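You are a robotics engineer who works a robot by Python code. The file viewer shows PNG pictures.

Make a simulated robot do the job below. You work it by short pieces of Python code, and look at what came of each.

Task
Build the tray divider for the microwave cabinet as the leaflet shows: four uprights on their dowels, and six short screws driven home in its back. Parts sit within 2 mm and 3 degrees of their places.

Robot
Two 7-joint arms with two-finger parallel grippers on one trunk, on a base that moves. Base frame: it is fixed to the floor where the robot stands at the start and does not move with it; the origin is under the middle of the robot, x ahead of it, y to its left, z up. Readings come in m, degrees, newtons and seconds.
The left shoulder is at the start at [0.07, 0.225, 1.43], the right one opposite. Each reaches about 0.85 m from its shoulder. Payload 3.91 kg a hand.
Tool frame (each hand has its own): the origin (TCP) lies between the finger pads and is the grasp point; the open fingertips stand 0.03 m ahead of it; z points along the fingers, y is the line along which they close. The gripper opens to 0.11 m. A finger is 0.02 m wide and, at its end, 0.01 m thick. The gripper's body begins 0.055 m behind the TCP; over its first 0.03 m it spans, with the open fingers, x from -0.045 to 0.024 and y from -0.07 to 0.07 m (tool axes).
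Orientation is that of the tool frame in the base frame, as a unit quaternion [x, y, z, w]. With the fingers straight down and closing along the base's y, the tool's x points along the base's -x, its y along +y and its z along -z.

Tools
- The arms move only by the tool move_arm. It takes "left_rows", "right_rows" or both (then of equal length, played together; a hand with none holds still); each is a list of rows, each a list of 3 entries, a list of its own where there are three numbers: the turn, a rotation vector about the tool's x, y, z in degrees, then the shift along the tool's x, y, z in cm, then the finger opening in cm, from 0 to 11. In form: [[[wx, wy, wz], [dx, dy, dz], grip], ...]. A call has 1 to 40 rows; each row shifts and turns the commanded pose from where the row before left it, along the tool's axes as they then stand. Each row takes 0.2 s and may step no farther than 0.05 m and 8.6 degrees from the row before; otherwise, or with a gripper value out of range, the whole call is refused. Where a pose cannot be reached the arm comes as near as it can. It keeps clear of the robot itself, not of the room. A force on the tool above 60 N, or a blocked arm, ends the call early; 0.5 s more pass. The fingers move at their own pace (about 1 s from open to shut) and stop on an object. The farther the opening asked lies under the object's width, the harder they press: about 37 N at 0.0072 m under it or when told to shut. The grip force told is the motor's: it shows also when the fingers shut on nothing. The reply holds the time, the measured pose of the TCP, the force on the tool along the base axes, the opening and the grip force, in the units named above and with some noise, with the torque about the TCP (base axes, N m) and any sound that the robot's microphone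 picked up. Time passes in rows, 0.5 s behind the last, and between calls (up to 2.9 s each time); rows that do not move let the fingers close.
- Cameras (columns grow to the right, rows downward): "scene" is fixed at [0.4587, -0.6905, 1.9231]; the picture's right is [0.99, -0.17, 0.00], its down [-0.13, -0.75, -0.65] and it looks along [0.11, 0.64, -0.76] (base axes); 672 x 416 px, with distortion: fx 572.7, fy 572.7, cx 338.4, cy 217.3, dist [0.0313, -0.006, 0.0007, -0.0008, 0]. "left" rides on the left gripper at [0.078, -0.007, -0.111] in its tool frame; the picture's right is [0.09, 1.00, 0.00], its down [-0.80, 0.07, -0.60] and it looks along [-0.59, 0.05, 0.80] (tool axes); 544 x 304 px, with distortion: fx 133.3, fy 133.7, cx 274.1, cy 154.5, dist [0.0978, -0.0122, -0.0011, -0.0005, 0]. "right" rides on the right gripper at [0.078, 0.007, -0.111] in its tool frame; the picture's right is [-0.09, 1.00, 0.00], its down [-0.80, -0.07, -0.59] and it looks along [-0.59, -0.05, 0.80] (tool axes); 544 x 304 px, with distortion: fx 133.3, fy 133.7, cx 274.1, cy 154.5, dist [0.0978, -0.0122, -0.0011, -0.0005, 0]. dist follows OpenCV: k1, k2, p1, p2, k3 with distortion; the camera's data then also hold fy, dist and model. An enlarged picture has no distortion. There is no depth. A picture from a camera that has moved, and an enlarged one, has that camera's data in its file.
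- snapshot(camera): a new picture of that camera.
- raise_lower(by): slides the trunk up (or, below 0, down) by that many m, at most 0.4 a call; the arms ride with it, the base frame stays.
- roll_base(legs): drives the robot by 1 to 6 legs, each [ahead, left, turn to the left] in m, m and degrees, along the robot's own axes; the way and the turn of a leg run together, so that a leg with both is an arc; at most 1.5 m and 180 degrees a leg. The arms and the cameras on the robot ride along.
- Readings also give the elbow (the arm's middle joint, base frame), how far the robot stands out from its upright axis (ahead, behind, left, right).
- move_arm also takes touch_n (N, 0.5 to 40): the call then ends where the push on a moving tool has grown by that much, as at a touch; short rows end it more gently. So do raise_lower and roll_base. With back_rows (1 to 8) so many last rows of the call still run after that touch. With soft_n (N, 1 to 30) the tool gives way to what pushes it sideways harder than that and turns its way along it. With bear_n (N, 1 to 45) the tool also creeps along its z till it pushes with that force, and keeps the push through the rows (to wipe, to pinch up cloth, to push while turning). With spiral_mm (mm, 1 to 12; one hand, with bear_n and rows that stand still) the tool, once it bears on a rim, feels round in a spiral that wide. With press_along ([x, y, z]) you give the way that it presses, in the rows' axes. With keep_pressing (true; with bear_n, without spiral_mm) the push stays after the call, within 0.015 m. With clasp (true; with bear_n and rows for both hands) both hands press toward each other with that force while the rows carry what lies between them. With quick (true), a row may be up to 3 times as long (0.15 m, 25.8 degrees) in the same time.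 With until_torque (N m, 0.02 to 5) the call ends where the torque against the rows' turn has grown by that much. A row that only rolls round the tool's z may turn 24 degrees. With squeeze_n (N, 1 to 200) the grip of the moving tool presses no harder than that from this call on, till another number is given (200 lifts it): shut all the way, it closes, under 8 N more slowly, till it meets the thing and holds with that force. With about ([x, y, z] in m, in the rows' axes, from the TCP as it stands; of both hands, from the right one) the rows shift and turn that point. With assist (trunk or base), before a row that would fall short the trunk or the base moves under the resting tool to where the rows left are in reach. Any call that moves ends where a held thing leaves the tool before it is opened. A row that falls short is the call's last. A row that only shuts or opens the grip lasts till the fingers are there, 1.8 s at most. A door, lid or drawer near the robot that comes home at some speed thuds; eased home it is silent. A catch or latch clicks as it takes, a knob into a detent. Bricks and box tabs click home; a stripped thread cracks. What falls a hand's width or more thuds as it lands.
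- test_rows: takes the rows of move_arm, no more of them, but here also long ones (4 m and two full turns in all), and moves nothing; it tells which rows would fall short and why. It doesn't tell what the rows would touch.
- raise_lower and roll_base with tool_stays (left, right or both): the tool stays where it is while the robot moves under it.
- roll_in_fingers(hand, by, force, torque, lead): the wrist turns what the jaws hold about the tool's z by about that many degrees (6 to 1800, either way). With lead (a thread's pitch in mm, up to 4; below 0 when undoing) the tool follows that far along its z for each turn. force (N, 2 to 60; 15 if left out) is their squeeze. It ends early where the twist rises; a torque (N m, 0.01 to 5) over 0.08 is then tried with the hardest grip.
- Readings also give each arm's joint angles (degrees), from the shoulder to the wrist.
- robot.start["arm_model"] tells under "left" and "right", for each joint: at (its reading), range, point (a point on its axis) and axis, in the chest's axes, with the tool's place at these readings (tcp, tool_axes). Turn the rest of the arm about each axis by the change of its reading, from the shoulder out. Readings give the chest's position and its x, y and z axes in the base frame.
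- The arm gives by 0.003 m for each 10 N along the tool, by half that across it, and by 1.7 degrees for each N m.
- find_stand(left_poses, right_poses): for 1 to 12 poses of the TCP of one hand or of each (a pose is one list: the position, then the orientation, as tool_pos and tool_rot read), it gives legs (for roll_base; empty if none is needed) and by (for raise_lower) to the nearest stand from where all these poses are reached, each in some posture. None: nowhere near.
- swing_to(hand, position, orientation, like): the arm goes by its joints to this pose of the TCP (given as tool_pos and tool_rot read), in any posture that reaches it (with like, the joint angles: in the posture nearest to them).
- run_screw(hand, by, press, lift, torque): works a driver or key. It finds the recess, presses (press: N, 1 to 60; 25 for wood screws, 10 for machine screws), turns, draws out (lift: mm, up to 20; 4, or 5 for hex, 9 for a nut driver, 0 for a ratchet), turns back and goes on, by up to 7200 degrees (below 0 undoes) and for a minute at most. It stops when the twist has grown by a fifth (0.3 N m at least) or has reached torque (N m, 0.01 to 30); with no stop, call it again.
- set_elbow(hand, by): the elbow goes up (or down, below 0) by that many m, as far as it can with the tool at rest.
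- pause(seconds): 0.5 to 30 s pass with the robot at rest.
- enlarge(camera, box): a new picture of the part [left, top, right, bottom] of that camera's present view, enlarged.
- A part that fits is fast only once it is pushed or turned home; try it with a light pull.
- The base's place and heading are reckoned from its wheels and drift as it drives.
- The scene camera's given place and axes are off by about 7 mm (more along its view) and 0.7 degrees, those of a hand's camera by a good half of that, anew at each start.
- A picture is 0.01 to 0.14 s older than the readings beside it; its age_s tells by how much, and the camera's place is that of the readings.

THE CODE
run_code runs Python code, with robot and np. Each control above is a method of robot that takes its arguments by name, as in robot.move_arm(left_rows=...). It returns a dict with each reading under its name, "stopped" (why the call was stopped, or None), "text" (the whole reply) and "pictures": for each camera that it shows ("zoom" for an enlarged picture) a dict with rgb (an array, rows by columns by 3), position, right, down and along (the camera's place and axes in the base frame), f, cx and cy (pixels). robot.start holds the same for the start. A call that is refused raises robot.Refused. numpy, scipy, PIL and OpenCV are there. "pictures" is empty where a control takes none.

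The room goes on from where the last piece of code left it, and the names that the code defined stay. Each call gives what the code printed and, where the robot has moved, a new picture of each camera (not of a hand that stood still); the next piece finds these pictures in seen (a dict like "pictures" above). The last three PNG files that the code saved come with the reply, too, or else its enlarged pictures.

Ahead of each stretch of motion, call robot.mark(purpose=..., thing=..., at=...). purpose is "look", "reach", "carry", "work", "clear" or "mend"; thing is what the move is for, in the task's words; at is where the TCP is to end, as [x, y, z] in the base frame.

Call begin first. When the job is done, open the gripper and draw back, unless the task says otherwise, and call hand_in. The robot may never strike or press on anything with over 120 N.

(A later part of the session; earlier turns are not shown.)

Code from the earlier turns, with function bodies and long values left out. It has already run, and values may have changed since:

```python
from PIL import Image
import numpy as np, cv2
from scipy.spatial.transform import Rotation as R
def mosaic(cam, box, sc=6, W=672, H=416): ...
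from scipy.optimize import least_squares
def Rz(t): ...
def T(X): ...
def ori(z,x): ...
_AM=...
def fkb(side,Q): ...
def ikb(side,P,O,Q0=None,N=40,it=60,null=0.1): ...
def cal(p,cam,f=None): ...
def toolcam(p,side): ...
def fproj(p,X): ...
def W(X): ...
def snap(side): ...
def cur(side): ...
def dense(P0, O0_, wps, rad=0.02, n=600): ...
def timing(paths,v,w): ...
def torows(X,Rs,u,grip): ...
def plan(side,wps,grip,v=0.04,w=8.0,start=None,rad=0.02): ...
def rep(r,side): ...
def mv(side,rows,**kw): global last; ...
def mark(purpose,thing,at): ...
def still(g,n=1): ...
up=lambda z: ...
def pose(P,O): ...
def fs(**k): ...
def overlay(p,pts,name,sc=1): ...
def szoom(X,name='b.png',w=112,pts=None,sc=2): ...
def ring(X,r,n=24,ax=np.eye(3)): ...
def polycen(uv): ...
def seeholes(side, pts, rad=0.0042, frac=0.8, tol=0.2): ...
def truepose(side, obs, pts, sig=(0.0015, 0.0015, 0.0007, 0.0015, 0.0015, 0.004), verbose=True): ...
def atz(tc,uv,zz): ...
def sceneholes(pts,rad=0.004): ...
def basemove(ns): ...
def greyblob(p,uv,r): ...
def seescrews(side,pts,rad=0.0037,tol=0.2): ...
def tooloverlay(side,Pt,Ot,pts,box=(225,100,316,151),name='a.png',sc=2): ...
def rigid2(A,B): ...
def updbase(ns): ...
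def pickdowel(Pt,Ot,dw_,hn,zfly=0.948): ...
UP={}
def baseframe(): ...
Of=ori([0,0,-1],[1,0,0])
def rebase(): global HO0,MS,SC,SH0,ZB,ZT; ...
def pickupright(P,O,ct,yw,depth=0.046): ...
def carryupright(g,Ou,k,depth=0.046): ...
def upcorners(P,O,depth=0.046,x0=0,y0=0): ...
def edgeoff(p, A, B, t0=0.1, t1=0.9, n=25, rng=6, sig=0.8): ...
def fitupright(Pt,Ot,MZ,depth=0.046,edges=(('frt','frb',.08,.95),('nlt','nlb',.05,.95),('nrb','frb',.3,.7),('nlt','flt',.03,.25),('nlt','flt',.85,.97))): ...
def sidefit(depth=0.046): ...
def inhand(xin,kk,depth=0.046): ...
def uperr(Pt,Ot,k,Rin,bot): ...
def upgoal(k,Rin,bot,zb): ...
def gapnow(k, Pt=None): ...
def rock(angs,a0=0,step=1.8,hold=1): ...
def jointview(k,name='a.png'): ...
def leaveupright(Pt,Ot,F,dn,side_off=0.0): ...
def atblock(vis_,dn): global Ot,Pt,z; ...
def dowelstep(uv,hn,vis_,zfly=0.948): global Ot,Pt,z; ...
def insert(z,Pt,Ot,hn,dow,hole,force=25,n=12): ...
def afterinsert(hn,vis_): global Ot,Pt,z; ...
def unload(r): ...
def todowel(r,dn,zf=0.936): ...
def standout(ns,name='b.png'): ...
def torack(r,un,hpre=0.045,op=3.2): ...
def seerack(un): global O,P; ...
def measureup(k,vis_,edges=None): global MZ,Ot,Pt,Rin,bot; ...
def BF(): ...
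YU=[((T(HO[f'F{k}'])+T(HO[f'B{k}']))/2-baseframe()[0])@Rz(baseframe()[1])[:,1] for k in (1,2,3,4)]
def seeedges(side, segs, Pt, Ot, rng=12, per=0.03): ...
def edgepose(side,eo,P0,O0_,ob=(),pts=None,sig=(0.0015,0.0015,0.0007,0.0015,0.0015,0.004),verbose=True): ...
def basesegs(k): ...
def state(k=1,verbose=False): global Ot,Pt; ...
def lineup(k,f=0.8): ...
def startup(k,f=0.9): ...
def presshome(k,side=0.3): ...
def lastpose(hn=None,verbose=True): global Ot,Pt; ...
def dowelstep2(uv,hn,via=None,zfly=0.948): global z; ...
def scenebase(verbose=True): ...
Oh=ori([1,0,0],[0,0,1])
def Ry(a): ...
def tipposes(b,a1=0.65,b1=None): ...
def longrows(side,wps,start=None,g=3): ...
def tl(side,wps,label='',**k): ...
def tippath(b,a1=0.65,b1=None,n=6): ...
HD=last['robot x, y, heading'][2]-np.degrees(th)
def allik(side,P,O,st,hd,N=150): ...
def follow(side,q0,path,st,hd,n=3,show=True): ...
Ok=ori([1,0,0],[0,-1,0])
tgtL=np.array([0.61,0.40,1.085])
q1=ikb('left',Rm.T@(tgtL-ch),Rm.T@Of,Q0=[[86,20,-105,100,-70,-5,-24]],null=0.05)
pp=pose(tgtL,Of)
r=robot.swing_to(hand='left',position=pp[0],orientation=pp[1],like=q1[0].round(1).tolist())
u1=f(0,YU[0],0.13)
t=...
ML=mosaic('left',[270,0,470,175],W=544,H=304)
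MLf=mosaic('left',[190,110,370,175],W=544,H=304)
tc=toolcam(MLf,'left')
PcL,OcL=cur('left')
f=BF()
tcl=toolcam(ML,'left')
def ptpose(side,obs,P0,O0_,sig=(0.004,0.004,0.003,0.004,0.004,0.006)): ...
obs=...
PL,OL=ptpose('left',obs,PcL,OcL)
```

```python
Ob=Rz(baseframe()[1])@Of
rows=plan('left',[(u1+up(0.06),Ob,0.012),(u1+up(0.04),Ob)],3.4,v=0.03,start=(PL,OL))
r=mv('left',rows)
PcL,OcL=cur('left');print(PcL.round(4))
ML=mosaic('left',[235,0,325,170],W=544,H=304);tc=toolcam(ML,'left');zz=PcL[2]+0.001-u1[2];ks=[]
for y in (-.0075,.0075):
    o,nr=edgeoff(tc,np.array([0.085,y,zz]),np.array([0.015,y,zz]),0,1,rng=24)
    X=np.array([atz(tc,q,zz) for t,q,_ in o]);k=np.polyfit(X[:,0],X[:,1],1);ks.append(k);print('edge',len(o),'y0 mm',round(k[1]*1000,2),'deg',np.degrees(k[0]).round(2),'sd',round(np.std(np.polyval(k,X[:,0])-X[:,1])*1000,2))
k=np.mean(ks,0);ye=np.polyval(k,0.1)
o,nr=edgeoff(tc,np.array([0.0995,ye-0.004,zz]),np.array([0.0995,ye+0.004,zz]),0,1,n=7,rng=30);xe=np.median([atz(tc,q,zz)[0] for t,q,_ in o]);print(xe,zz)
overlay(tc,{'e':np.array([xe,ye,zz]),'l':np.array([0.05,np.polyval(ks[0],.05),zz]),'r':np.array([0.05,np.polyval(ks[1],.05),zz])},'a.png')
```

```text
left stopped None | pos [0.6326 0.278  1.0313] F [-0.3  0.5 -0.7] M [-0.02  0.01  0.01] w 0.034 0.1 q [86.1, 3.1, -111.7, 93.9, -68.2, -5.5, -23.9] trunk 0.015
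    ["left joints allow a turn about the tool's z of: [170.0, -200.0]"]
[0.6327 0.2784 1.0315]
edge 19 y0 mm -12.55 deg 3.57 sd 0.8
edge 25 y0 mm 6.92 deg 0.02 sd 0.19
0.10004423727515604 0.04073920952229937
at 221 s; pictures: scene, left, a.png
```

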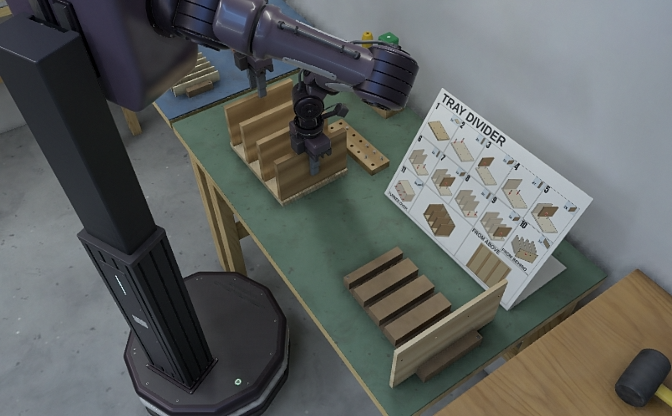

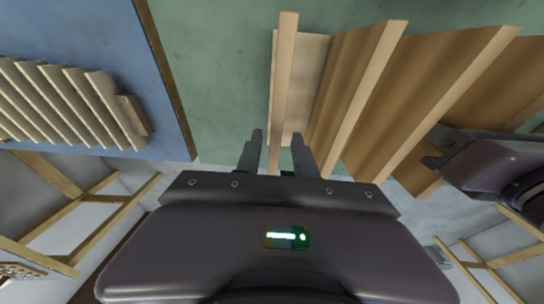

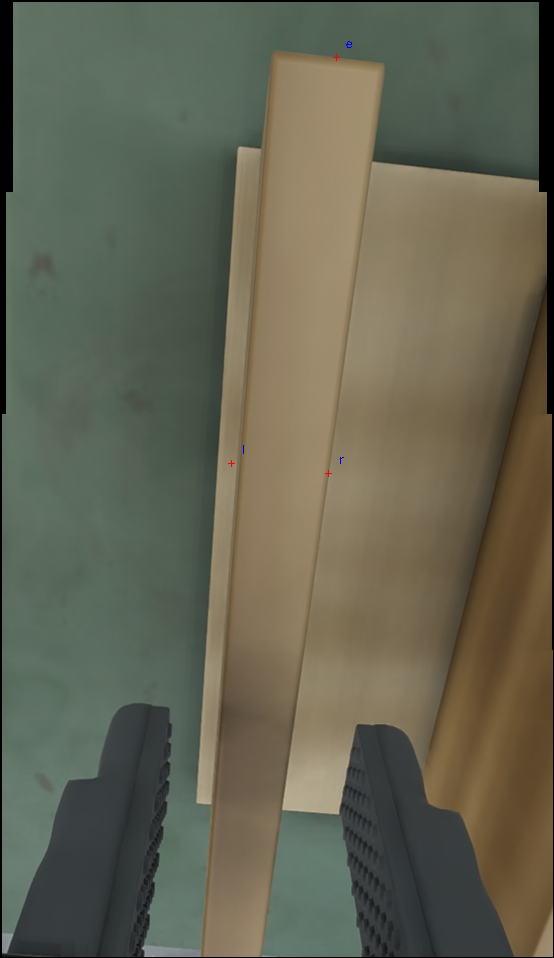

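```python
rows=plan('left',[(PcL+OcL@np.array([0,-0.0005,0.0897]),OcL)],3.4,v=0.02,start=(PcL,OcL))+still(0,1)+still(0,1)
r=mv('left',rows);rep(r,'right')
PLg,OLg=cur('left');PRg,ORg=cur('right');print(PLg.round(4),PRg.round(4))
def tiprows(da=0.02,db=0.0,clear=0.012,n=18,zend=0.003,lift=3):
    c0=(PLg+PRg)/2;ax=(PLg-PRg);ax[2]=0;ax/=np.linalg.norm(ax);H=0.094;ps=[];rs=[]
    s_=lambda t:t*t*(3-2*t)
    for i in range(lift+1): ps.append(c0+up(clear*s_(i/lift)));rs.append(0)
    for i in range(1,n+1):
        t=i/n;t=0.5*t+0.5*s_(t);a=np.radians(90*t)
        zc=0.1*np.sin(a)+H*np.cos(a)-H+clear
        ps.append(c0+[da*t,db*t,zc]);rs.append(a)
    out={}
    for side,(P0,O0_) in (('left',(PLg,OLg)),('right',(PRg,ORg))):
        Ps=[c+R.from_rotvec(-ax*a).apply(P0-c0) for c,a in zip(ps,rs)];Os=[R.from_rotvec(-ax*a).as_matrix()@O0_ for a in rs]
        out[side+'_rows']=longrows(side,list(zip(Ps[1:],Os[1:])),start=(P0,O0_),g=0)
    return out
for da,db in ((0.02,0),(0.02,0.03),(0.0,0.0),(0.02,-0.03)):
    rw=tiprows(da,db);print(da,db,robot.test_rows(**rw)['text'])
```

```text
left stopped None | pos [0.6327 0.2783 0.9413] F [ 0.   2.9 -0.4] M [0.02 0.01 0.05] w 0.0146 37.5 q [76.4, -0.8, -119.0, 81.8, -59.8, -9.7, -30.8] trunk 0.015
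    ["left joints allow a turn about the tool's z of: [160.0, -220.0]"]
right stopped None | pos [0.6311 0.0363 0.9387] F [0.5 2.9 8.1] M [-0.11  0.05  0.  ] w 0.0149 36.6 q [47.5, 69.3, -94.6, 118.4, -54.0, -32.8, -26.9] trunk 0.015
    ["left joints allow a turn about the tool's z of: [160.0, -220.0]"]
[0.6325 0.2773 0.9413] [0.6323 0.0368 0.9398]
0.02 0 every row is in reach
0.02 0.03 every row is in reach
0.0 0.0 left hand would fall short: row 15, 16, 17, 18, 19, 20, 21 (row 15: joint 3 at its end (1 is at the shoulder); short by 0.004 m and 5.0 degrees; another posture of the arm reaches the last pose; with assist the robot looks for a place from which the rows are in reach)
0.02 -0.03 left hand would fall short: row 16, 17, 18, 19, 20, 21 (row 16: joint 3 at its end (1 is at the shoulder); short by 0.005 m and 5.0 degrees; another posture of the arm reaches the last pose; with assist the robot looks for a place from which the rows are in reach)
at 224 s; pictures: scene, left
```

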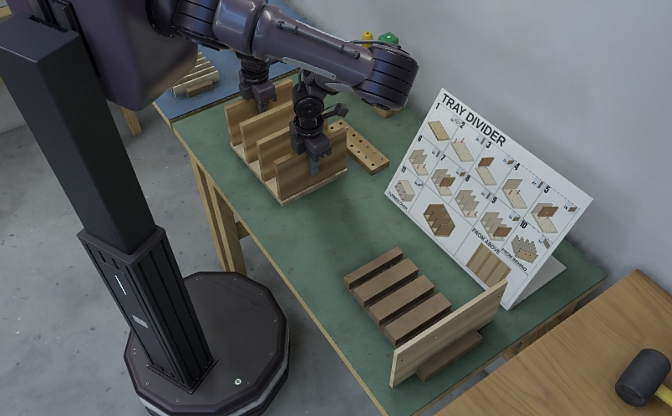

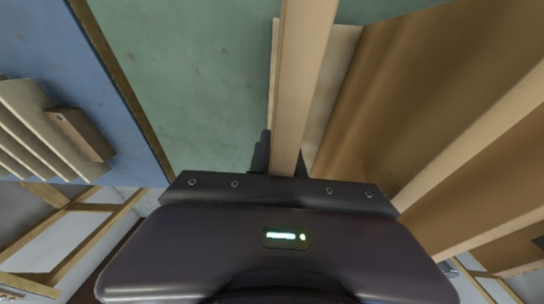

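```python
def tiprows(da=0.025,db=0.03,clear=0.014,n=20,lift=3):
    c0=(PLg+PRg)/2;ax=Rz(baseframe()[1]+0.002)[:,1];H=0.094;ps=[];rs=[]
    s_=lambda t:t*t*(3-2*t)
    for i in range(lift+1): ps.append(c0+up(clear*s_(i/lift)));rs.append(0)
    for i in range(1,n+1):
        t=i/n;t=0.5*t+0.5*s_(t);a=np.radians(90*t)
        ps.append(c0+[da*t,db*t,0.1*np.sin(a)+H*np.cos(a)-H+clear]);rs.append(a)
    out={}
    for side,(P0,O0_) in (('left',(PLg,OLg)),('right',(PRg,ORg))):
        Ps=[c+R.from_rotvec(-ax*a).apply(P0-c0) for c,a in zip(ps,rs)];Os=[R.from_rotvec(-ax*a).as_matrix()@O0_ for a in rs]
        out[side+'_rows']=longrows(side,list(zip(Ps[1:],Os[1:])),start=(P0,O0_),g=0)
    out['right_rows'][0][1][2]-=0.3
    return out
rw=tiprows();print(robot.test_rows(**rw)['text'])
mark('carry','tray divider',[0.657,0.187,0.947])
r=robot.move_arm(left_rows=rw['left_rows'][:3]+still(0,2),right_rows=rw['right_rows'][:3]+still(0,2));last=r;rep(r,'left');rep(r,'right');print(r['left_mean force'],r['right_mean force'])
print(robot.test_rows(left_rows=rw['left_rows'][3:],right_rows=rw['right_rows'][3:])['text'])
zs=szoom(f(-0.03,0,0.03),w=150)
```

```text
every row is in reach
left stopped None | pos [0.6336 0.2758 0.9548] F [-1.  -1.9 -8.2] M [0.18 0.   0.03] w 0.0145 36.8 q [77.9, -0.1, -117.8, 84.2, -61.4, -9.5, -29.6] trunk 0.015
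    ["left joints allow a turn about the tool's z of: [160.0, -220.0]", "right joints allow a turn about the tool's z of: [200.0, -150.0]"]
right stopped None | pos [0.6313 0.0325 0.9524] F [ 0.5  2.2 -7.1] M [ 0.13 -0.03 -0.09] w 0.0149 36.8 q [48.3, 70.8, -93.7, 121.0, -56.0, -32.5, -25.1] trunk 0.015
    ["left joints allow a turn about the tool's z of: [160.0, -220.0]", "right joints allow a turn about the tool's z of: [200.0, -150.0]"]
[0.52, -2.53, -9.05] [-0.65, 2.02, -6.82]
every row is in reach
at 225 s; pictures: scene, right, left, b.png
```

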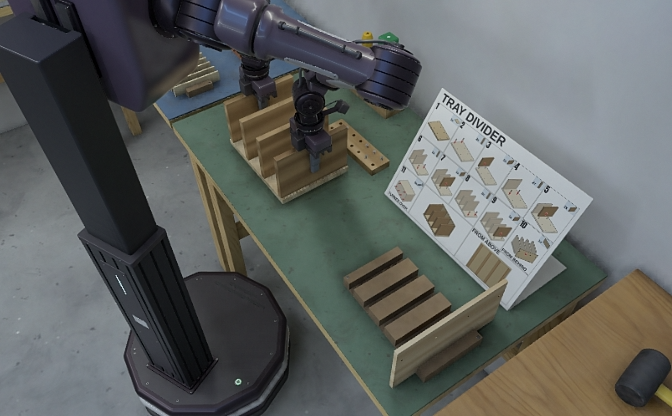

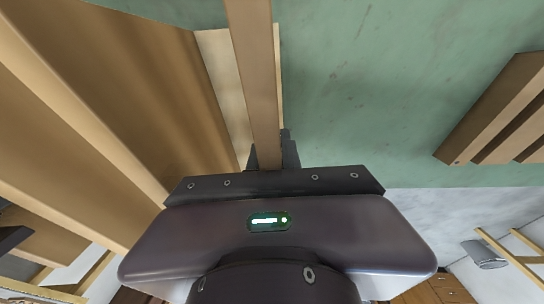

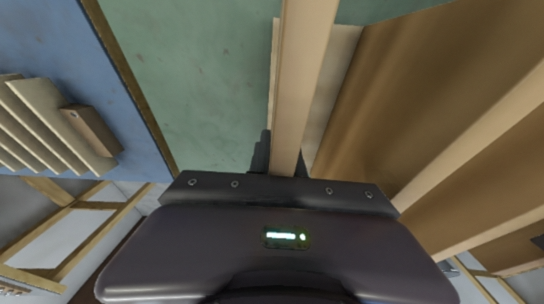

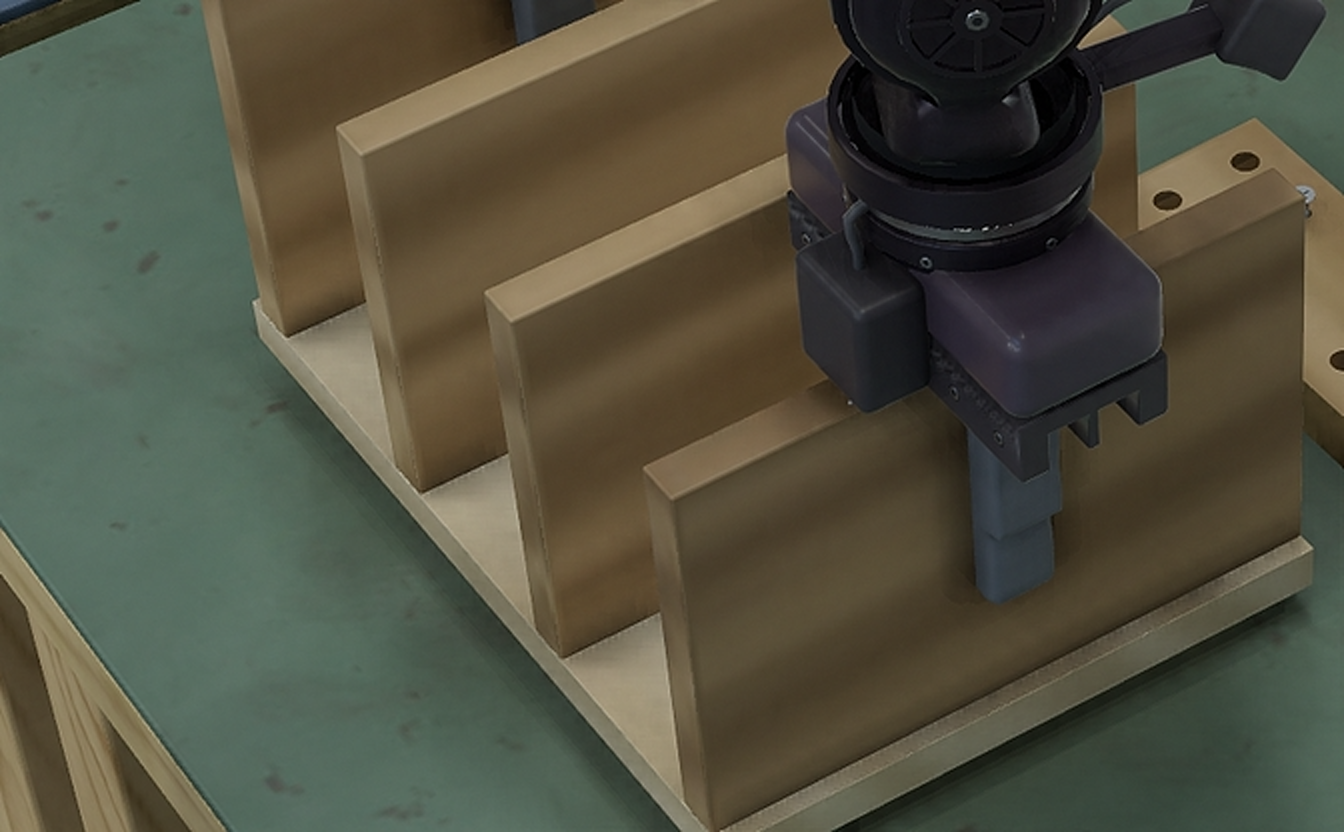

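```python
r=robot.move_arm(left_rows=rw['left_rows'][3:]+still(0,2),right_rows=rw['right_rows'][3:]+still(0,2));last=r;rep(r,'left');rep(r,'right');print(r.get('left_mean force'),r.get('right_mean force'))
for s_ in ('left','right'):
    P,O=cur(s_);print(s_,P.round(4),np.degrees(R.from_matrix(O@Oh.T).as_rotvec()).round(2))
zs=szoom(np.array([0.66,0.15,0.95]),w=200)
```

```text
left stopped None | pos [0.6572 0.3083 0.9594] F [-0.3 -2.8 -7.6] M [-0.14  0.31  0.02] w 0.0145 36.3 q [31.4, 11.9, -126.5, 65.8, 83.7, -22.1, -128.4] trunk 0.015
    ["left joints allow a turn about the tool's z of: [40.0, -360.0]", "right joints allow a turn about the tool's z of: [240.0, -20.0]"]
right stopped None | pos [0.6555 0.0636 0.961 ] F [ 0.5  3.5 -9.4] M [-0.06  0.26  0.01] w 0.0149 37.4 q [-28.5, 17.7, -44.2, 84.7, 78.4, 17.9, -145.8] trunk 0.015
    ["left joints allow a turn about the tool's z of: [40.0, -360.0]", "right joints allow a turn about the tool's z of: [240.0, -20.0]"]
[1.42, -2.64, -7.21] [-1.06, 3.17, -9.24]
left [0.655  0.3075 0.9595] [ 0.01  0.42 -0.12]
right [0.6561 0.0656 0.9597] [0.   0.54 0.09]
at 233 s; pictures: scene, right, left, b.png
```

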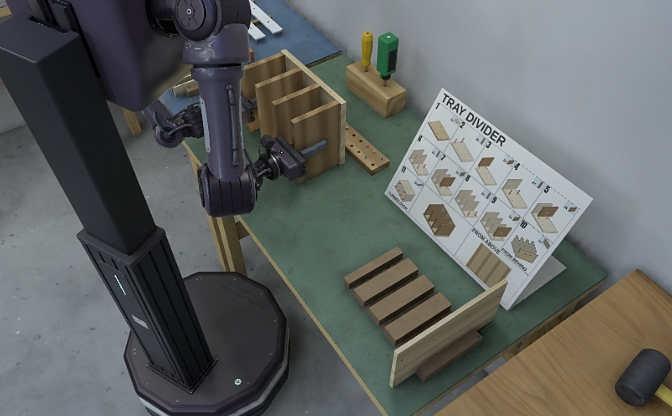

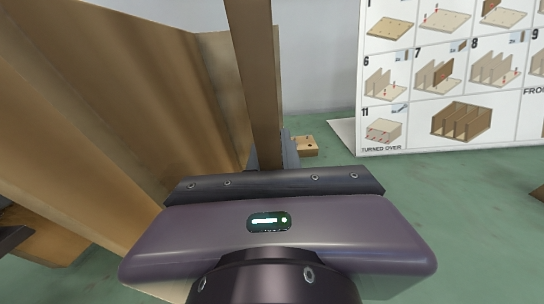

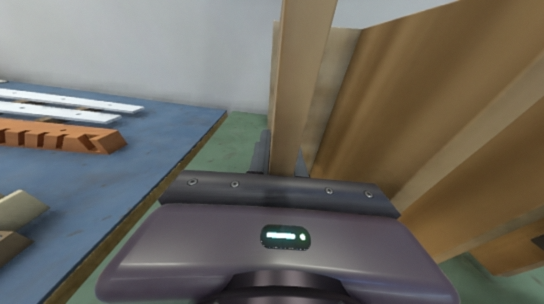

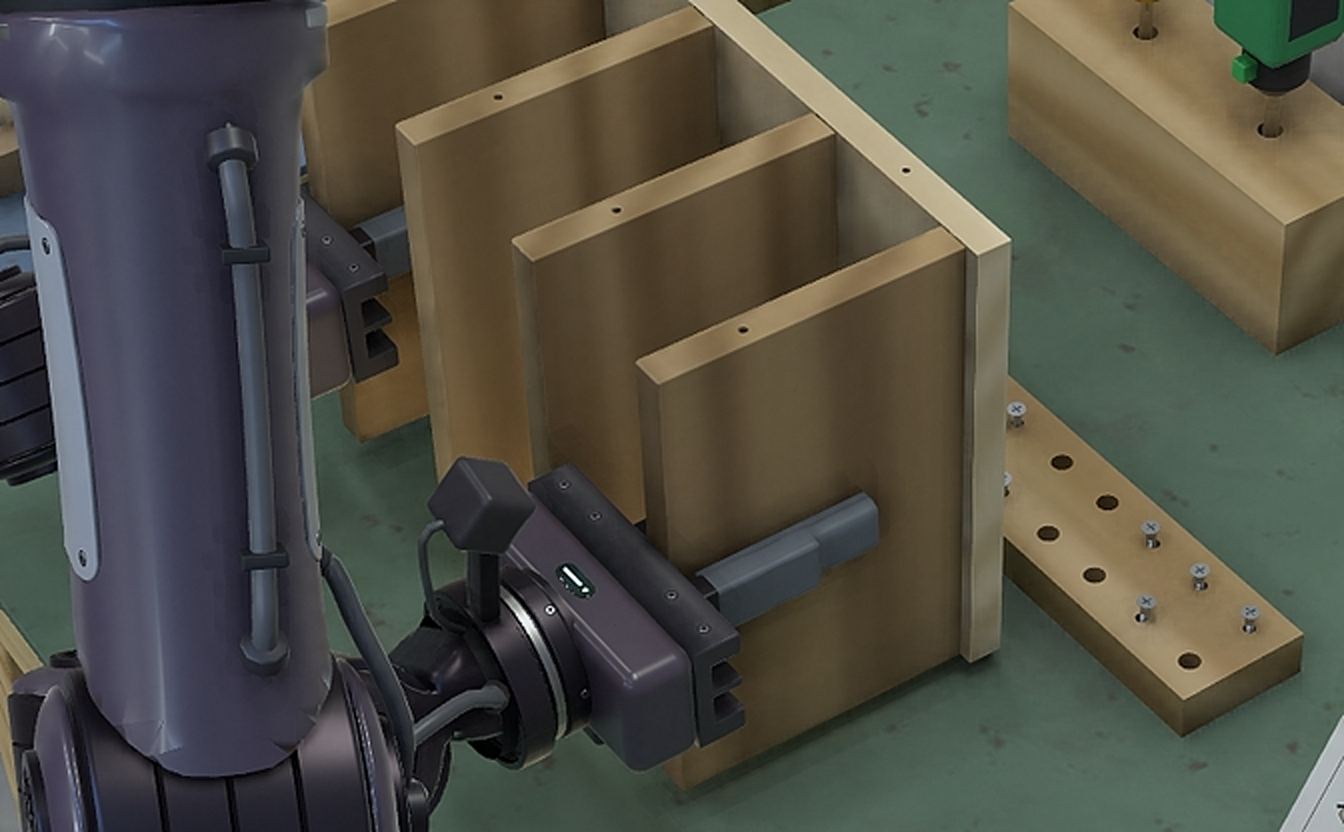

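```python
dn=[[[0,0,0],[-x,0,0],0] for x in (0.3,0.4,0.35,0.3,0.2)]
print(robot.test_rows(left_rows=dn,right_rows=dn)['text'])
r=robot.move_arm(left_rows=dn+still(0,2),right_rows=dn+still(0,2));last=r;rep(r,'left');rep(r,'right');print(r.get('left_mean force'),r.get('right_mean force'))
zs=szoom(np.array([0.66,0.10,0.93]),w=150)
```

```text
every row is in reach
left stopped None | pos [0.6567 0.3075 0.9487] F [-2.3 -3.8  8.1] M [ 0.04 -0.31 -0.12] w 0.0146 36.9 q [25.0, 12.3, -116.4, 61.7, 79.1, -12.6, -128.8] trunk 0.015
    ["left joints allow a turn about the tool's z of: [40.0, -360.0]", "right joints allow a turn about the tool's z of: [160.0, -30.0]"]
right stopped None | pos [0.6565 0.0632 0.9485] F [-1.2  3.1  6.1] M [-0.08 -0.07 -0.02] w 0.015 36.8 q [-31.0, 11.5, -35.4, 81.9, 71.3, 25.7, -146.7] trunk 0.015
    ["left joints allow a turn about the tool's z of: [40.0, -360.0]", "right joints allow a turn about the tool's z of: [160.0, -30.0]"]
[-0.66, -4.06, 8.0] [-0.99, 1.79, 4.51]
at 234 s; pictures: scene, right, left, b.png
```

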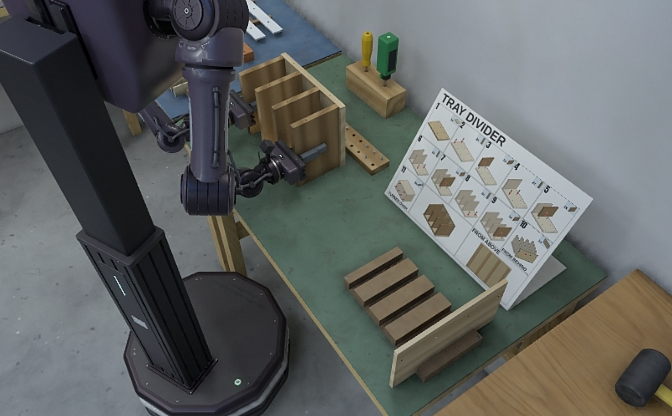

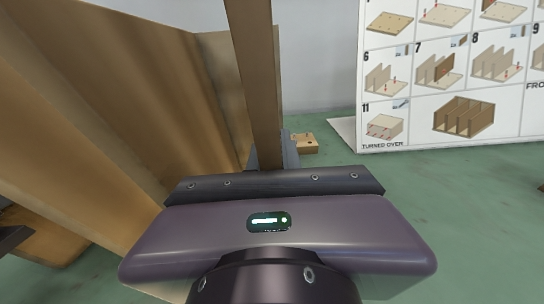

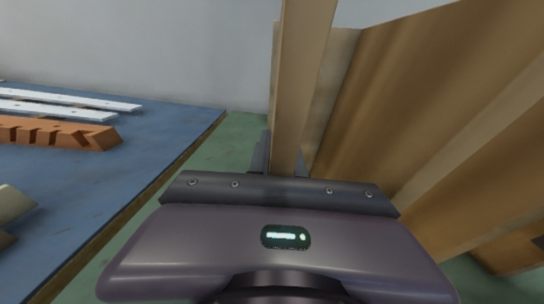

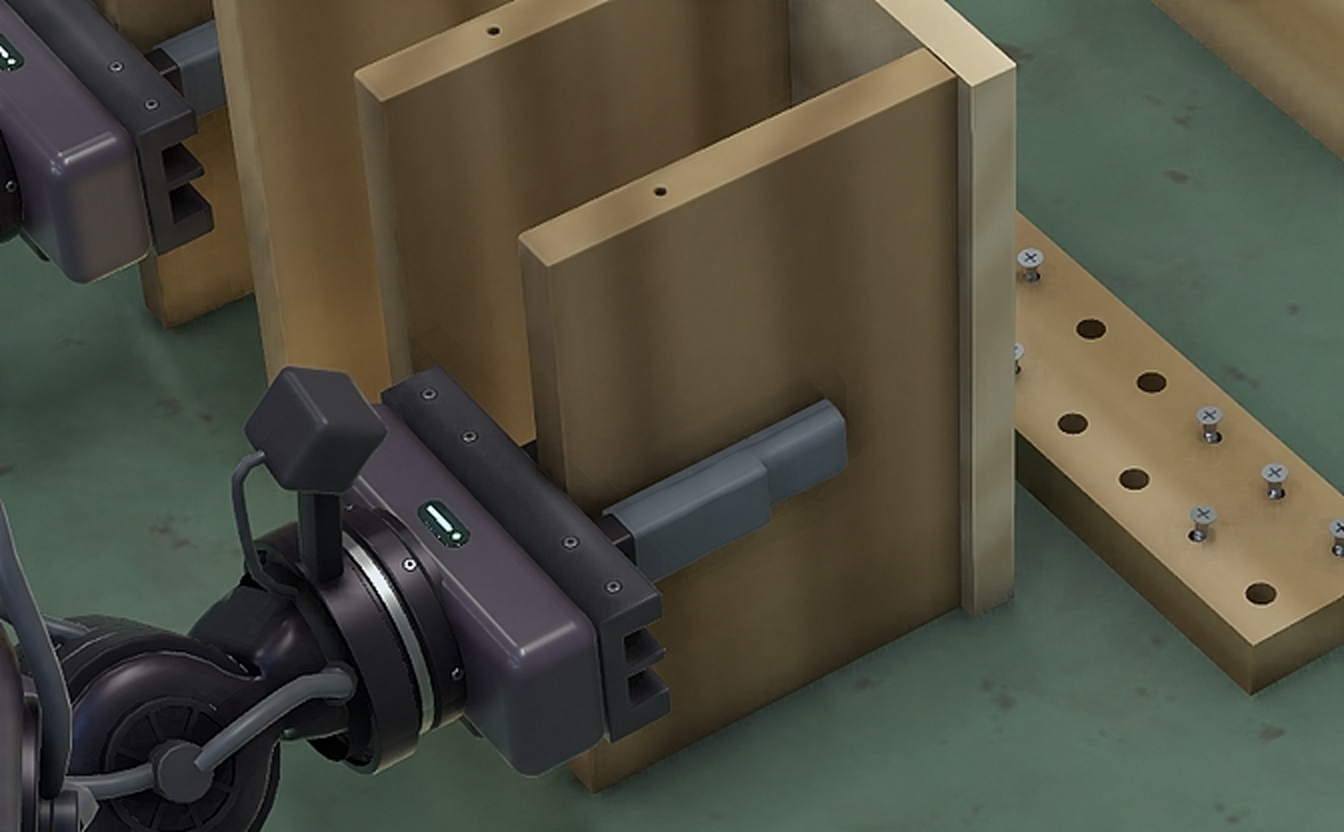

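```python
PL,OL=cur('left');PR,OR_=cur('right');print(PL.round(4),PR.round(4))
O45=Ry(-45)@Of
cB,ywB=UP['BK'];OB=Rz(ywB)@Of
wL=[(PL+[-0.065,0,0.05],OL,0.03),(np.array([0.575,0.325,1.09]),None,0.04),(np.array([0.62,0.335,1.15]),O45)]
wR=[(PR+[-0.095,-0.005,0.03],OR_,0.03),(np.array([0.56,-0.12,1.02]),None,0.08),(np.array([0.58,-0.40,1.065]),OB,0.06),(cB+up(0.042),OB)]
def plan2(wL,wR,gL,gR,sL=None,sR=None,v=0.045,w=8.0):
    pa=dense(*(sL or cur('left')),wL);pb=dense(*(sR or cur('right')),wR);u=timing([pa,pb],v,w)
    return torows(*pa,u,gL),torows(*pb,u,gR)
def padrows(a,b):
    n=max(len(a),len(b));return a+still(a[-1][2],n-len(a)),b+still(b[-1][2],n-len(b))
rl=plan('left',wL,3.2,v=0.025);rr=plan('right',wR,lambda u,P:3.2 if u<0.6 else 2.6,v=0.045)
rl,rr=padrows(still(3.2)+rl,still(3.2)+rr)
print(len(rl),robot.test_rows(left_rows=rl,right_rows=rr)['text'])
base=[(w[0],w[1] if w[1] is not None else Ry(-55)@Of) for w in wR]+[(cB-up(0.035),OB),(cB+up(0.01),OB)]
for bb in (0.186,0.166,0.105):
    tl('right',base+[([0.57,-0.3,1.06],Ry(-20)@Of),([0.56,-0.12,1.09],ori([1,0.1,-0.5],[0.2,-1,0.5])),([0.6,bb,1.075],Ok),([0.64,bb,1.052],Ok),([0.56,bb,1.052],Ok)],f'lay {bb}')
```

```text
[0.6562 0.3086 0.9485] [0.6543 0.064  0.948 ]
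19 right hand would fall short: row 9, 10 (row 9: joint 1, 5 at its end (1 is at the shoulder); short by 0.007 m and 1.0 degrees; another posture of the arm reaches the last pose; with assist the robot looks for a place from which the rows are in reach)
lay 0.186 :: right hand would fall short: row 3, 8, 9, 10, 11 (row 3: joint 1, 5 at its end (1 is at the shoulder); short by 0.274 m and 53.0 degrees; another posture of the arm reaches the last pose; with assist the robot looks for a place from which the rows are in reach)
lay 0.166 :: right hand would fall short: row 3, 8, 9, 10, 11 (row 3: joint 1, 5 at its end (1 is at the shoulder); short by 0.274 m and 53.0 degrees; another posture of the arm reaches the last pose; with assist the robot looks for a place from which the rows are in reach)
lay 0.105 :: right hand would fall short: row 3, 8, 9, 10, 11 (row 3: joint 1, 5 at its end (1 is at the shoulder); short by 0.274 m and 53.0 degrees; another posture of the arm reaches the last pose; with assist the robot looks for a place from which the rows are in reach)
at 234 s; pictures: scene
```

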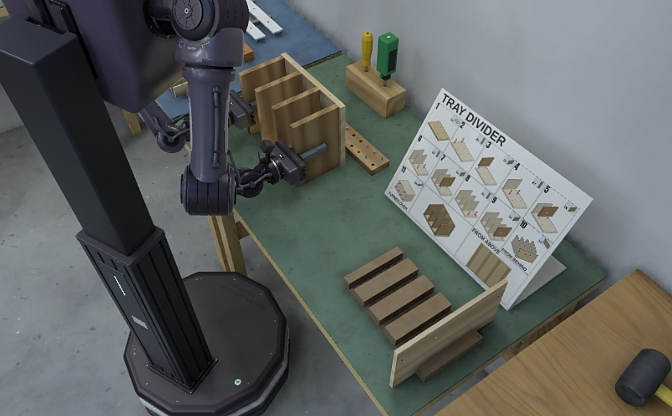

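```python
ch=T(last['chest position']);Rm=Rz(np.radians(HD))
def jpath(side,qs,n=8):
    Q=np.concatenate([np.linspace(a,b,n,endpoint=False) for a,b in zip(qs[:-1],qs[1:])]+[[qs[-1]]]);p,o,pts,_=fkb(side,Q)
    return Q,p@Rm.T+ch,Rm@o,pts@Rm.T+ch
def sol(side,P,O,q0,null=0.0): return ikb(side,Rm.T@(np.array(P)-ch),Rm.T@O,Q0=[q0],null=null)
qa=sol('right',cB+up(0.01),OB,[-30,101,-82,67,27,30,-50]);print(qa)
qb=sol('right',[0.60,0.166,1.085],Ok,[-35,8,-45,104,70,25,-83]);print(qb)
def panelc(P,O,dep=0.035): return np.array([P+O@np.array([x,0,zz]) for x in (-.135,.135) for zz in (-dep,0.145-dep)])
Q,Pj,Oj,pts=jpath('right',[qa[0],qb[0]],12)
for q,P,O,pt in zip(Q,Pj,Oj,pts): print(P.round(3),O[:,2].round(2),O[:,0].round(2),'panel',panelc(P,O).round(2).tolist(),'elbow',pt[3].round(2))
```

```text
(array([-30.09613316, 102.72726338, -83.81016069,  68.28302274,  28.00999266,  30.42967639, -47.74351276]), np.float64(5.474923371939205e-16), np.float64(35.90386683826185), array([ 0.09119692, -0.52522769,  0.03865092]))
(array([-38.03906598,   6.48288087, -49.95838068, 109.33758788,  72.34645846,  26.63940704, -87.59998804]), np.float64(1.9253858887457435e-16), np.float64(8.482880867127953), array([-0.10792636, -0.24620063, -0.24471681]))
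[ 0.587 -0.502  1.008] [-0.  0. -1.] [ 1.   -0.03 -0.  ] panel [[0.45, -0.5, 1.04], [0.45, -0.5, 0.9], [0.72, -0.51, 1.04], [0.72, -0.51, 0.9]] elbow [ 0.57 -0.28  1.47]
[ 0.548 -0.419  0.94 ] [ 0.02  0.21 -0.98] [ 1.   -0.03  0.01] panel [[0.41, -0.42, 0.97], [0.41, -0.39, 0.83], [0.68, -0.43, 0.98], [0.68, -0.4, 0.83]] elbow [ 0.55 -0.29  1.43]
[ 0.514 -0.328  0.893] [ 0.06  0.4  -0.92] [ 1.   -0.06  0.04] panel [[0.38, -0.33, 0.92], [0.39, -0.28, 0.79], [0.65, -0.35, 0.93], [0.66, -0.29, 0.8]] elbow [ 0.53 -0.29  1.4 ]
[ 0.489 -0.235  0.865] [ 0.13  0.56 -0.82] [ 0.99 -0.11  0.08] panel [[0.35, -0.24, 0.88], [0.37, -0.16, 0.76], [0.62, -0.27, 0.9], [0.64, -0.19, 0.78]] elbow [ 0.51 -0.29  1.36]
[ 0.474 -0.143  0.856] [ 0.22  0.68 -0.7 ] [ 0.97 -0.19  0.12] panel [[0.33, -0.14, 0.86], [0.37, -0.04, 0.76], [0.6, -0.19, 0.9], [0.63, -0.09, 0.79]] elbow [ 0.49 -0.29  1.33]
[ 0.468 -0.058  0.863] [ 0.33  0.76 -0.56] [ 0.94 -0.3   0.15] panel [[0.33, -0.04, 0.86], [0.38, 0.07, 0.78], [0.58, -0.12, 0.9], [0.63, -0.01, 0.82]] elbow [ 0.46 -0.28  1.3 ]
[0.473 0.017 0.882] [ 0.45  0.78 -0.42] [ 0.89 -0.43  0.17] panel [[0.34, 0.05, 0.87], [0.4, 0.16, 0.81], [0.58, -0.07, 0.92], [0.64, 0.05, 0.86]] elbow [ 0.43 -0.27  1.27]
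[0.486 0.08  0.912] [ 0.59  0.76 -0.29] [ 0.81 -0.56  0.17] panel [[0.36, 0.13, 0.9], [0.44, 0.24, 0.86], [0.57, -0.02, 0.95], [0.66, 0.09, 0.9]] elbow [ 0.4  -0.25  1.25]
[0.505 0.127 0.947] [ 0.71  0.68 -0.17] [ 0.7  -0.7   0.16] panel [[0.39, 0.2, 0.93], [0.49, 0.3, 0.91], [0.57, 0.01, 0.97], [0.68, 0.11, 0.95]] elbow [ 0.37 -0.23  1.22]
[0.529 0.159 0.985] [ 0.83  0.55 -0.08] [ 0.56 -0.82  0.13] panel [[0.42, 0.25, 0.97], [0.54, 0.33, 0.96], [0.58, 0.03, 1.01], [0.7, 0.11, 0.99]] elbow [ 0.35 -0.2   1.21]
[0.555 0.175 1.022] [ 0.92  0.39 -0.02] [ 0.39 -0.92  0.08] panel [[0.47, 0.28, 1.01], [0.6, 0.34, 1.01], [0.58, 0.04, 1.03], [0.71, 0.09, 1.03]] elbow [ 0.32 -0.17  1.2 ]
[0.579 0.176 1.056] [0.98 0.2  0.01] [ 0.2  -0.98  0.04] panel [[0.52, 0.3, 1.05], [0.66, 0.33, 1.05], [0.57, 0.04, 1.06], [0.71, 0.07, 1.06]] elbow [ 0.3  -0.14  1.19]
[0.6   0.166 1.085] [ 1. -0. -0.] [-0. -1.  0.] panel [[0.56, 0.3, 1.08], [0.71, 0.3, 1.08], [0.56, 0.03, 1.08], [0.71, 0.03, 1.08]] elbow [ 0.27 -0.1   1.19]
at 234 s; pictures: none, as the robot has not moved
```

```python
import inspect
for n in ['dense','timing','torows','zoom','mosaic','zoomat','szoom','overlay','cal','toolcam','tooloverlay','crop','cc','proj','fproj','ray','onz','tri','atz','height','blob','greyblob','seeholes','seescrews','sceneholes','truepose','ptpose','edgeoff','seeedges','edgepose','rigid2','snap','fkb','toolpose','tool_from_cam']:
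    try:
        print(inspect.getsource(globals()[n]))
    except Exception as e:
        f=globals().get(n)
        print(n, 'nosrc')
p=snap('scene');Image.fromarray(p['rgb']).resize((1344,832),Image.LANCZOS).save('s.png')
print(_AM['right']['rg'],_AM['left']['rg'])
print(cB,OB,Ok,O45)
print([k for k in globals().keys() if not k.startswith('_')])
```

```text
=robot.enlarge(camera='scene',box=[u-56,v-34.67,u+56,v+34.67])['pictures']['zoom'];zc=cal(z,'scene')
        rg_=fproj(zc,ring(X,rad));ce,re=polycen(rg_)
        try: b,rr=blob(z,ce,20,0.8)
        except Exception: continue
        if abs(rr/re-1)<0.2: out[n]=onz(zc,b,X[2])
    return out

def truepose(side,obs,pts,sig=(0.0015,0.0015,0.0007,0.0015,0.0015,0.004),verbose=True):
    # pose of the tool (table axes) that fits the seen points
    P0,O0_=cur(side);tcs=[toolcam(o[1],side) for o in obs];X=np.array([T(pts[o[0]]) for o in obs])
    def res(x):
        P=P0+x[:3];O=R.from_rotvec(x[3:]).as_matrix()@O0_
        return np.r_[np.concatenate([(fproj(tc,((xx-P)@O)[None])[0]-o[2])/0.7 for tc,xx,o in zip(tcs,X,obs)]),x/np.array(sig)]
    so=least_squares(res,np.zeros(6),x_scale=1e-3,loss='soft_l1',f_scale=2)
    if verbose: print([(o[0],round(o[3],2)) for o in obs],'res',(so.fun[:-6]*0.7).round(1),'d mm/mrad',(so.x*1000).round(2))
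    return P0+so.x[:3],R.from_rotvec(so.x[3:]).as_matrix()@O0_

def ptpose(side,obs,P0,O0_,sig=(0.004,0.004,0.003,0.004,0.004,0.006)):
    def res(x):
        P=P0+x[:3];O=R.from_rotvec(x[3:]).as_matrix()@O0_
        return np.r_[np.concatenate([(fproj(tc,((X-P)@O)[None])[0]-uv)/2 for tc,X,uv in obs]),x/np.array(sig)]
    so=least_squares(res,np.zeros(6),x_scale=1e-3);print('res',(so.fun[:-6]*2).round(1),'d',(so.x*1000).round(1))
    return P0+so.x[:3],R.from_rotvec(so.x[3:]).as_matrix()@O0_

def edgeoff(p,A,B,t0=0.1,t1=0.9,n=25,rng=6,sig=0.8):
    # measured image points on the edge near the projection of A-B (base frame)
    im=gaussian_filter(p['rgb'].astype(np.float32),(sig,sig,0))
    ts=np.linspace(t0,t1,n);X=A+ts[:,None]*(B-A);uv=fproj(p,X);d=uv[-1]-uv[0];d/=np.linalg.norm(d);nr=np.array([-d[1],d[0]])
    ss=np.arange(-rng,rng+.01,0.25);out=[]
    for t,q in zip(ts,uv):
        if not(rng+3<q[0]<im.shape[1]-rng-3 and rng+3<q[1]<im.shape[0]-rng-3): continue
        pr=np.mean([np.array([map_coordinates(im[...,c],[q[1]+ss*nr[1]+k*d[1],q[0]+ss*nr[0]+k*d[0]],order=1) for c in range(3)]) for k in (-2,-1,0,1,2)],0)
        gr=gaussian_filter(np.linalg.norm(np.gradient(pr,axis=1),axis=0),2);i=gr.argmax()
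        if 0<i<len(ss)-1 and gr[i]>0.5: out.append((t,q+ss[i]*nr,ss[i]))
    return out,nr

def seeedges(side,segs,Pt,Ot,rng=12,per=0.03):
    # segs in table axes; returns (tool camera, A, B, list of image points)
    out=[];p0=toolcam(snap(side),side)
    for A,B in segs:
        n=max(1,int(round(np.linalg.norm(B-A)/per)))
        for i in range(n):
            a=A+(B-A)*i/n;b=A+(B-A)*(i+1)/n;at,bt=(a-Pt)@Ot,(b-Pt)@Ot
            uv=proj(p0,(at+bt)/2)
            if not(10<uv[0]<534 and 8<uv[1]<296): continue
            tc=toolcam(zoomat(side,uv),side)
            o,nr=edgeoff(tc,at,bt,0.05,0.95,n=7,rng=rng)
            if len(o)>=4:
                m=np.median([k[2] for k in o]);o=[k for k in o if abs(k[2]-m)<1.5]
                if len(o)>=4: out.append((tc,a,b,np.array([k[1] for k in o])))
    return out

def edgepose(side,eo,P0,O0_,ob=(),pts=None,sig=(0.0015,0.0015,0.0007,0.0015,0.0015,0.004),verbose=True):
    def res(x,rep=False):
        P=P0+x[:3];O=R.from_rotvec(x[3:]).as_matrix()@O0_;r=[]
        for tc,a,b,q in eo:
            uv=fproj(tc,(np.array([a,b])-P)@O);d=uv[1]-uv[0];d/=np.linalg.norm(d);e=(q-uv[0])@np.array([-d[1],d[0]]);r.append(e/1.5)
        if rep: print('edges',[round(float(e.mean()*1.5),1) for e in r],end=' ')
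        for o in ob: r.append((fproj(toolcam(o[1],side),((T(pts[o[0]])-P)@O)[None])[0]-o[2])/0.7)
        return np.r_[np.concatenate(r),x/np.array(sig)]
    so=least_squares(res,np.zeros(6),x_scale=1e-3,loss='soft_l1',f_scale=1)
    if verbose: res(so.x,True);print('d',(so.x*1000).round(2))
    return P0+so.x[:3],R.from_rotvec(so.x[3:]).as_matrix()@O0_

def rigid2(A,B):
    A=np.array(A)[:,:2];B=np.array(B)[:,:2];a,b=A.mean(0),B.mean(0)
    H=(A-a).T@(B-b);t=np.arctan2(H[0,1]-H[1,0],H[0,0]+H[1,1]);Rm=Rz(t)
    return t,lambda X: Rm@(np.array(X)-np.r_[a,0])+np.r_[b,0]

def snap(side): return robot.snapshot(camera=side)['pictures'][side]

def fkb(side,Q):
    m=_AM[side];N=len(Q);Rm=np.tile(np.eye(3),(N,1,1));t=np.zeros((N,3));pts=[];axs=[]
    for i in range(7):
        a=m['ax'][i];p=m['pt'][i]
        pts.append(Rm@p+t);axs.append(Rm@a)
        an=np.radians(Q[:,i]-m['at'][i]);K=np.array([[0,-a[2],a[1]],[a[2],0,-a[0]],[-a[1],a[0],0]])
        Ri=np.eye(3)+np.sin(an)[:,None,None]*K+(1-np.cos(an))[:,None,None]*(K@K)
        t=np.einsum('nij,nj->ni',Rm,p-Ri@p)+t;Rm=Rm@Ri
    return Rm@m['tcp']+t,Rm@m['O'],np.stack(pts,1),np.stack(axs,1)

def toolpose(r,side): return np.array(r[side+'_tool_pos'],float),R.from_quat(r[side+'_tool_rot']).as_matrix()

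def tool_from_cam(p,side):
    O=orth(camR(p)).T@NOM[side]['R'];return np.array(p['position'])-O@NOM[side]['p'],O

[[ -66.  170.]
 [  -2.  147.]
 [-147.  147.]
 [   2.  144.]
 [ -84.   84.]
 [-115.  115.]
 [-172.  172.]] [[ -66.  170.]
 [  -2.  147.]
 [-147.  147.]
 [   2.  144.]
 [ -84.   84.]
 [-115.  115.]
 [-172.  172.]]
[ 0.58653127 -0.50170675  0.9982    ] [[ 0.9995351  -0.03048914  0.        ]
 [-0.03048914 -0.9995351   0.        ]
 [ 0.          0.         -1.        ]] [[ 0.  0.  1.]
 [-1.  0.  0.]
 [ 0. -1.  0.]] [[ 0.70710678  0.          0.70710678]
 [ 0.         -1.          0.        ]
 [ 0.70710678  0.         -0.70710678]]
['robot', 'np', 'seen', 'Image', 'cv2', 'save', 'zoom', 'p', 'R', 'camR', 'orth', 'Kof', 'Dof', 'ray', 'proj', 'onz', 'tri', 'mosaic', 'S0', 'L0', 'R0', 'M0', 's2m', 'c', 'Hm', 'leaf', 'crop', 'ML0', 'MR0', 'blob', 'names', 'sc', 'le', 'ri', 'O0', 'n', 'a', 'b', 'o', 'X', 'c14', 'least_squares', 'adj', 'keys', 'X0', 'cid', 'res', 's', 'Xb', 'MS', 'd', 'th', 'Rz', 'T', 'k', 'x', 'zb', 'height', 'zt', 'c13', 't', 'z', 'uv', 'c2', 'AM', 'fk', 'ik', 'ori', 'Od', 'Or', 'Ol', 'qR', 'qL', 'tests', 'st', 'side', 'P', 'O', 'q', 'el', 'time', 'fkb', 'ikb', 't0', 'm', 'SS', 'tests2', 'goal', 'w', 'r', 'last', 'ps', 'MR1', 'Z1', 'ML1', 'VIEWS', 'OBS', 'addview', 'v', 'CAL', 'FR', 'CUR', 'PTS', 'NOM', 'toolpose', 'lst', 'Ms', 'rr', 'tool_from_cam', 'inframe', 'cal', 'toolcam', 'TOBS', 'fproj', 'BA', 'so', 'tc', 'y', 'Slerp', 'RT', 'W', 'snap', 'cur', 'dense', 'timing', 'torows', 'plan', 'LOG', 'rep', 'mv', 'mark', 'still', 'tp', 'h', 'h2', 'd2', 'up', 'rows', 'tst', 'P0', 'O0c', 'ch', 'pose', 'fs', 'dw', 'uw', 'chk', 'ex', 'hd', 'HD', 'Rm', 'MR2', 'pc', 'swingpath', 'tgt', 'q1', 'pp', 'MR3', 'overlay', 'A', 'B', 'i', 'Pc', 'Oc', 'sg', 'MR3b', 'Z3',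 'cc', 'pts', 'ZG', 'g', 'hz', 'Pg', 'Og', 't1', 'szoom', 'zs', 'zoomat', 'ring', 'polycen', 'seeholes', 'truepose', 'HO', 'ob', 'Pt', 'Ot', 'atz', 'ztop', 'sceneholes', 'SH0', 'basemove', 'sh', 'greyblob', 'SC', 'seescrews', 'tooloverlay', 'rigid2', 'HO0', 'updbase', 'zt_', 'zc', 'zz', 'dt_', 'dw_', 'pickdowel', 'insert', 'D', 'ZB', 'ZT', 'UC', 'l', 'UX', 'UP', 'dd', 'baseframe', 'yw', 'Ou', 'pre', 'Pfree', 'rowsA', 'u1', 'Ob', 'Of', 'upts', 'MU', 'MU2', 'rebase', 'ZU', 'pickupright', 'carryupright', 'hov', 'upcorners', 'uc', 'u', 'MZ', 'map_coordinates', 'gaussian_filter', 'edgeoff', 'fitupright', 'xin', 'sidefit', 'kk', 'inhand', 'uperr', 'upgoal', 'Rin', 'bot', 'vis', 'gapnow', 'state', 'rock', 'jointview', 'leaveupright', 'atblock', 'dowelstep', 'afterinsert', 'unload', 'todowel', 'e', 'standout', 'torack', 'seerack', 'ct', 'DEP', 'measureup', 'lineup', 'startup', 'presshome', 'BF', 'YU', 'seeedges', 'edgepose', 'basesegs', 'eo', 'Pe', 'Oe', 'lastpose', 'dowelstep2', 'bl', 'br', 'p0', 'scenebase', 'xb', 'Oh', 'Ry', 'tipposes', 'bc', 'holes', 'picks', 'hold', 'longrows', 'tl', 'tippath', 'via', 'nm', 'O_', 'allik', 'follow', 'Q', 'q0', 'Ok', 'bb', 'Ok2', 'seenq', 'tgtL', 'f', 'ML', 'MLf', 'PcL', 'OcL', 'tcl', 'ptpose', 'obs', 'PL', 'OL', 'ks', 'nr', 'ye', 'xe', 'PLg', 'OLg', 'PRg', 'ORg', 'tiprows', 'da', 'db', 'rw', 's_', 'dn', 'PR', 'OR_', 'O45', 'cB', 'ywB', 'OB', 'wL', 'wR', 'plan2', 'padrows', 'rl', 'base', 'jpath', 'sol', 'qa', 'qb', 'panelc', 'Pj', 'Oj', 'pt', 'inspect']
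at 234 s; pictures: s.png
```

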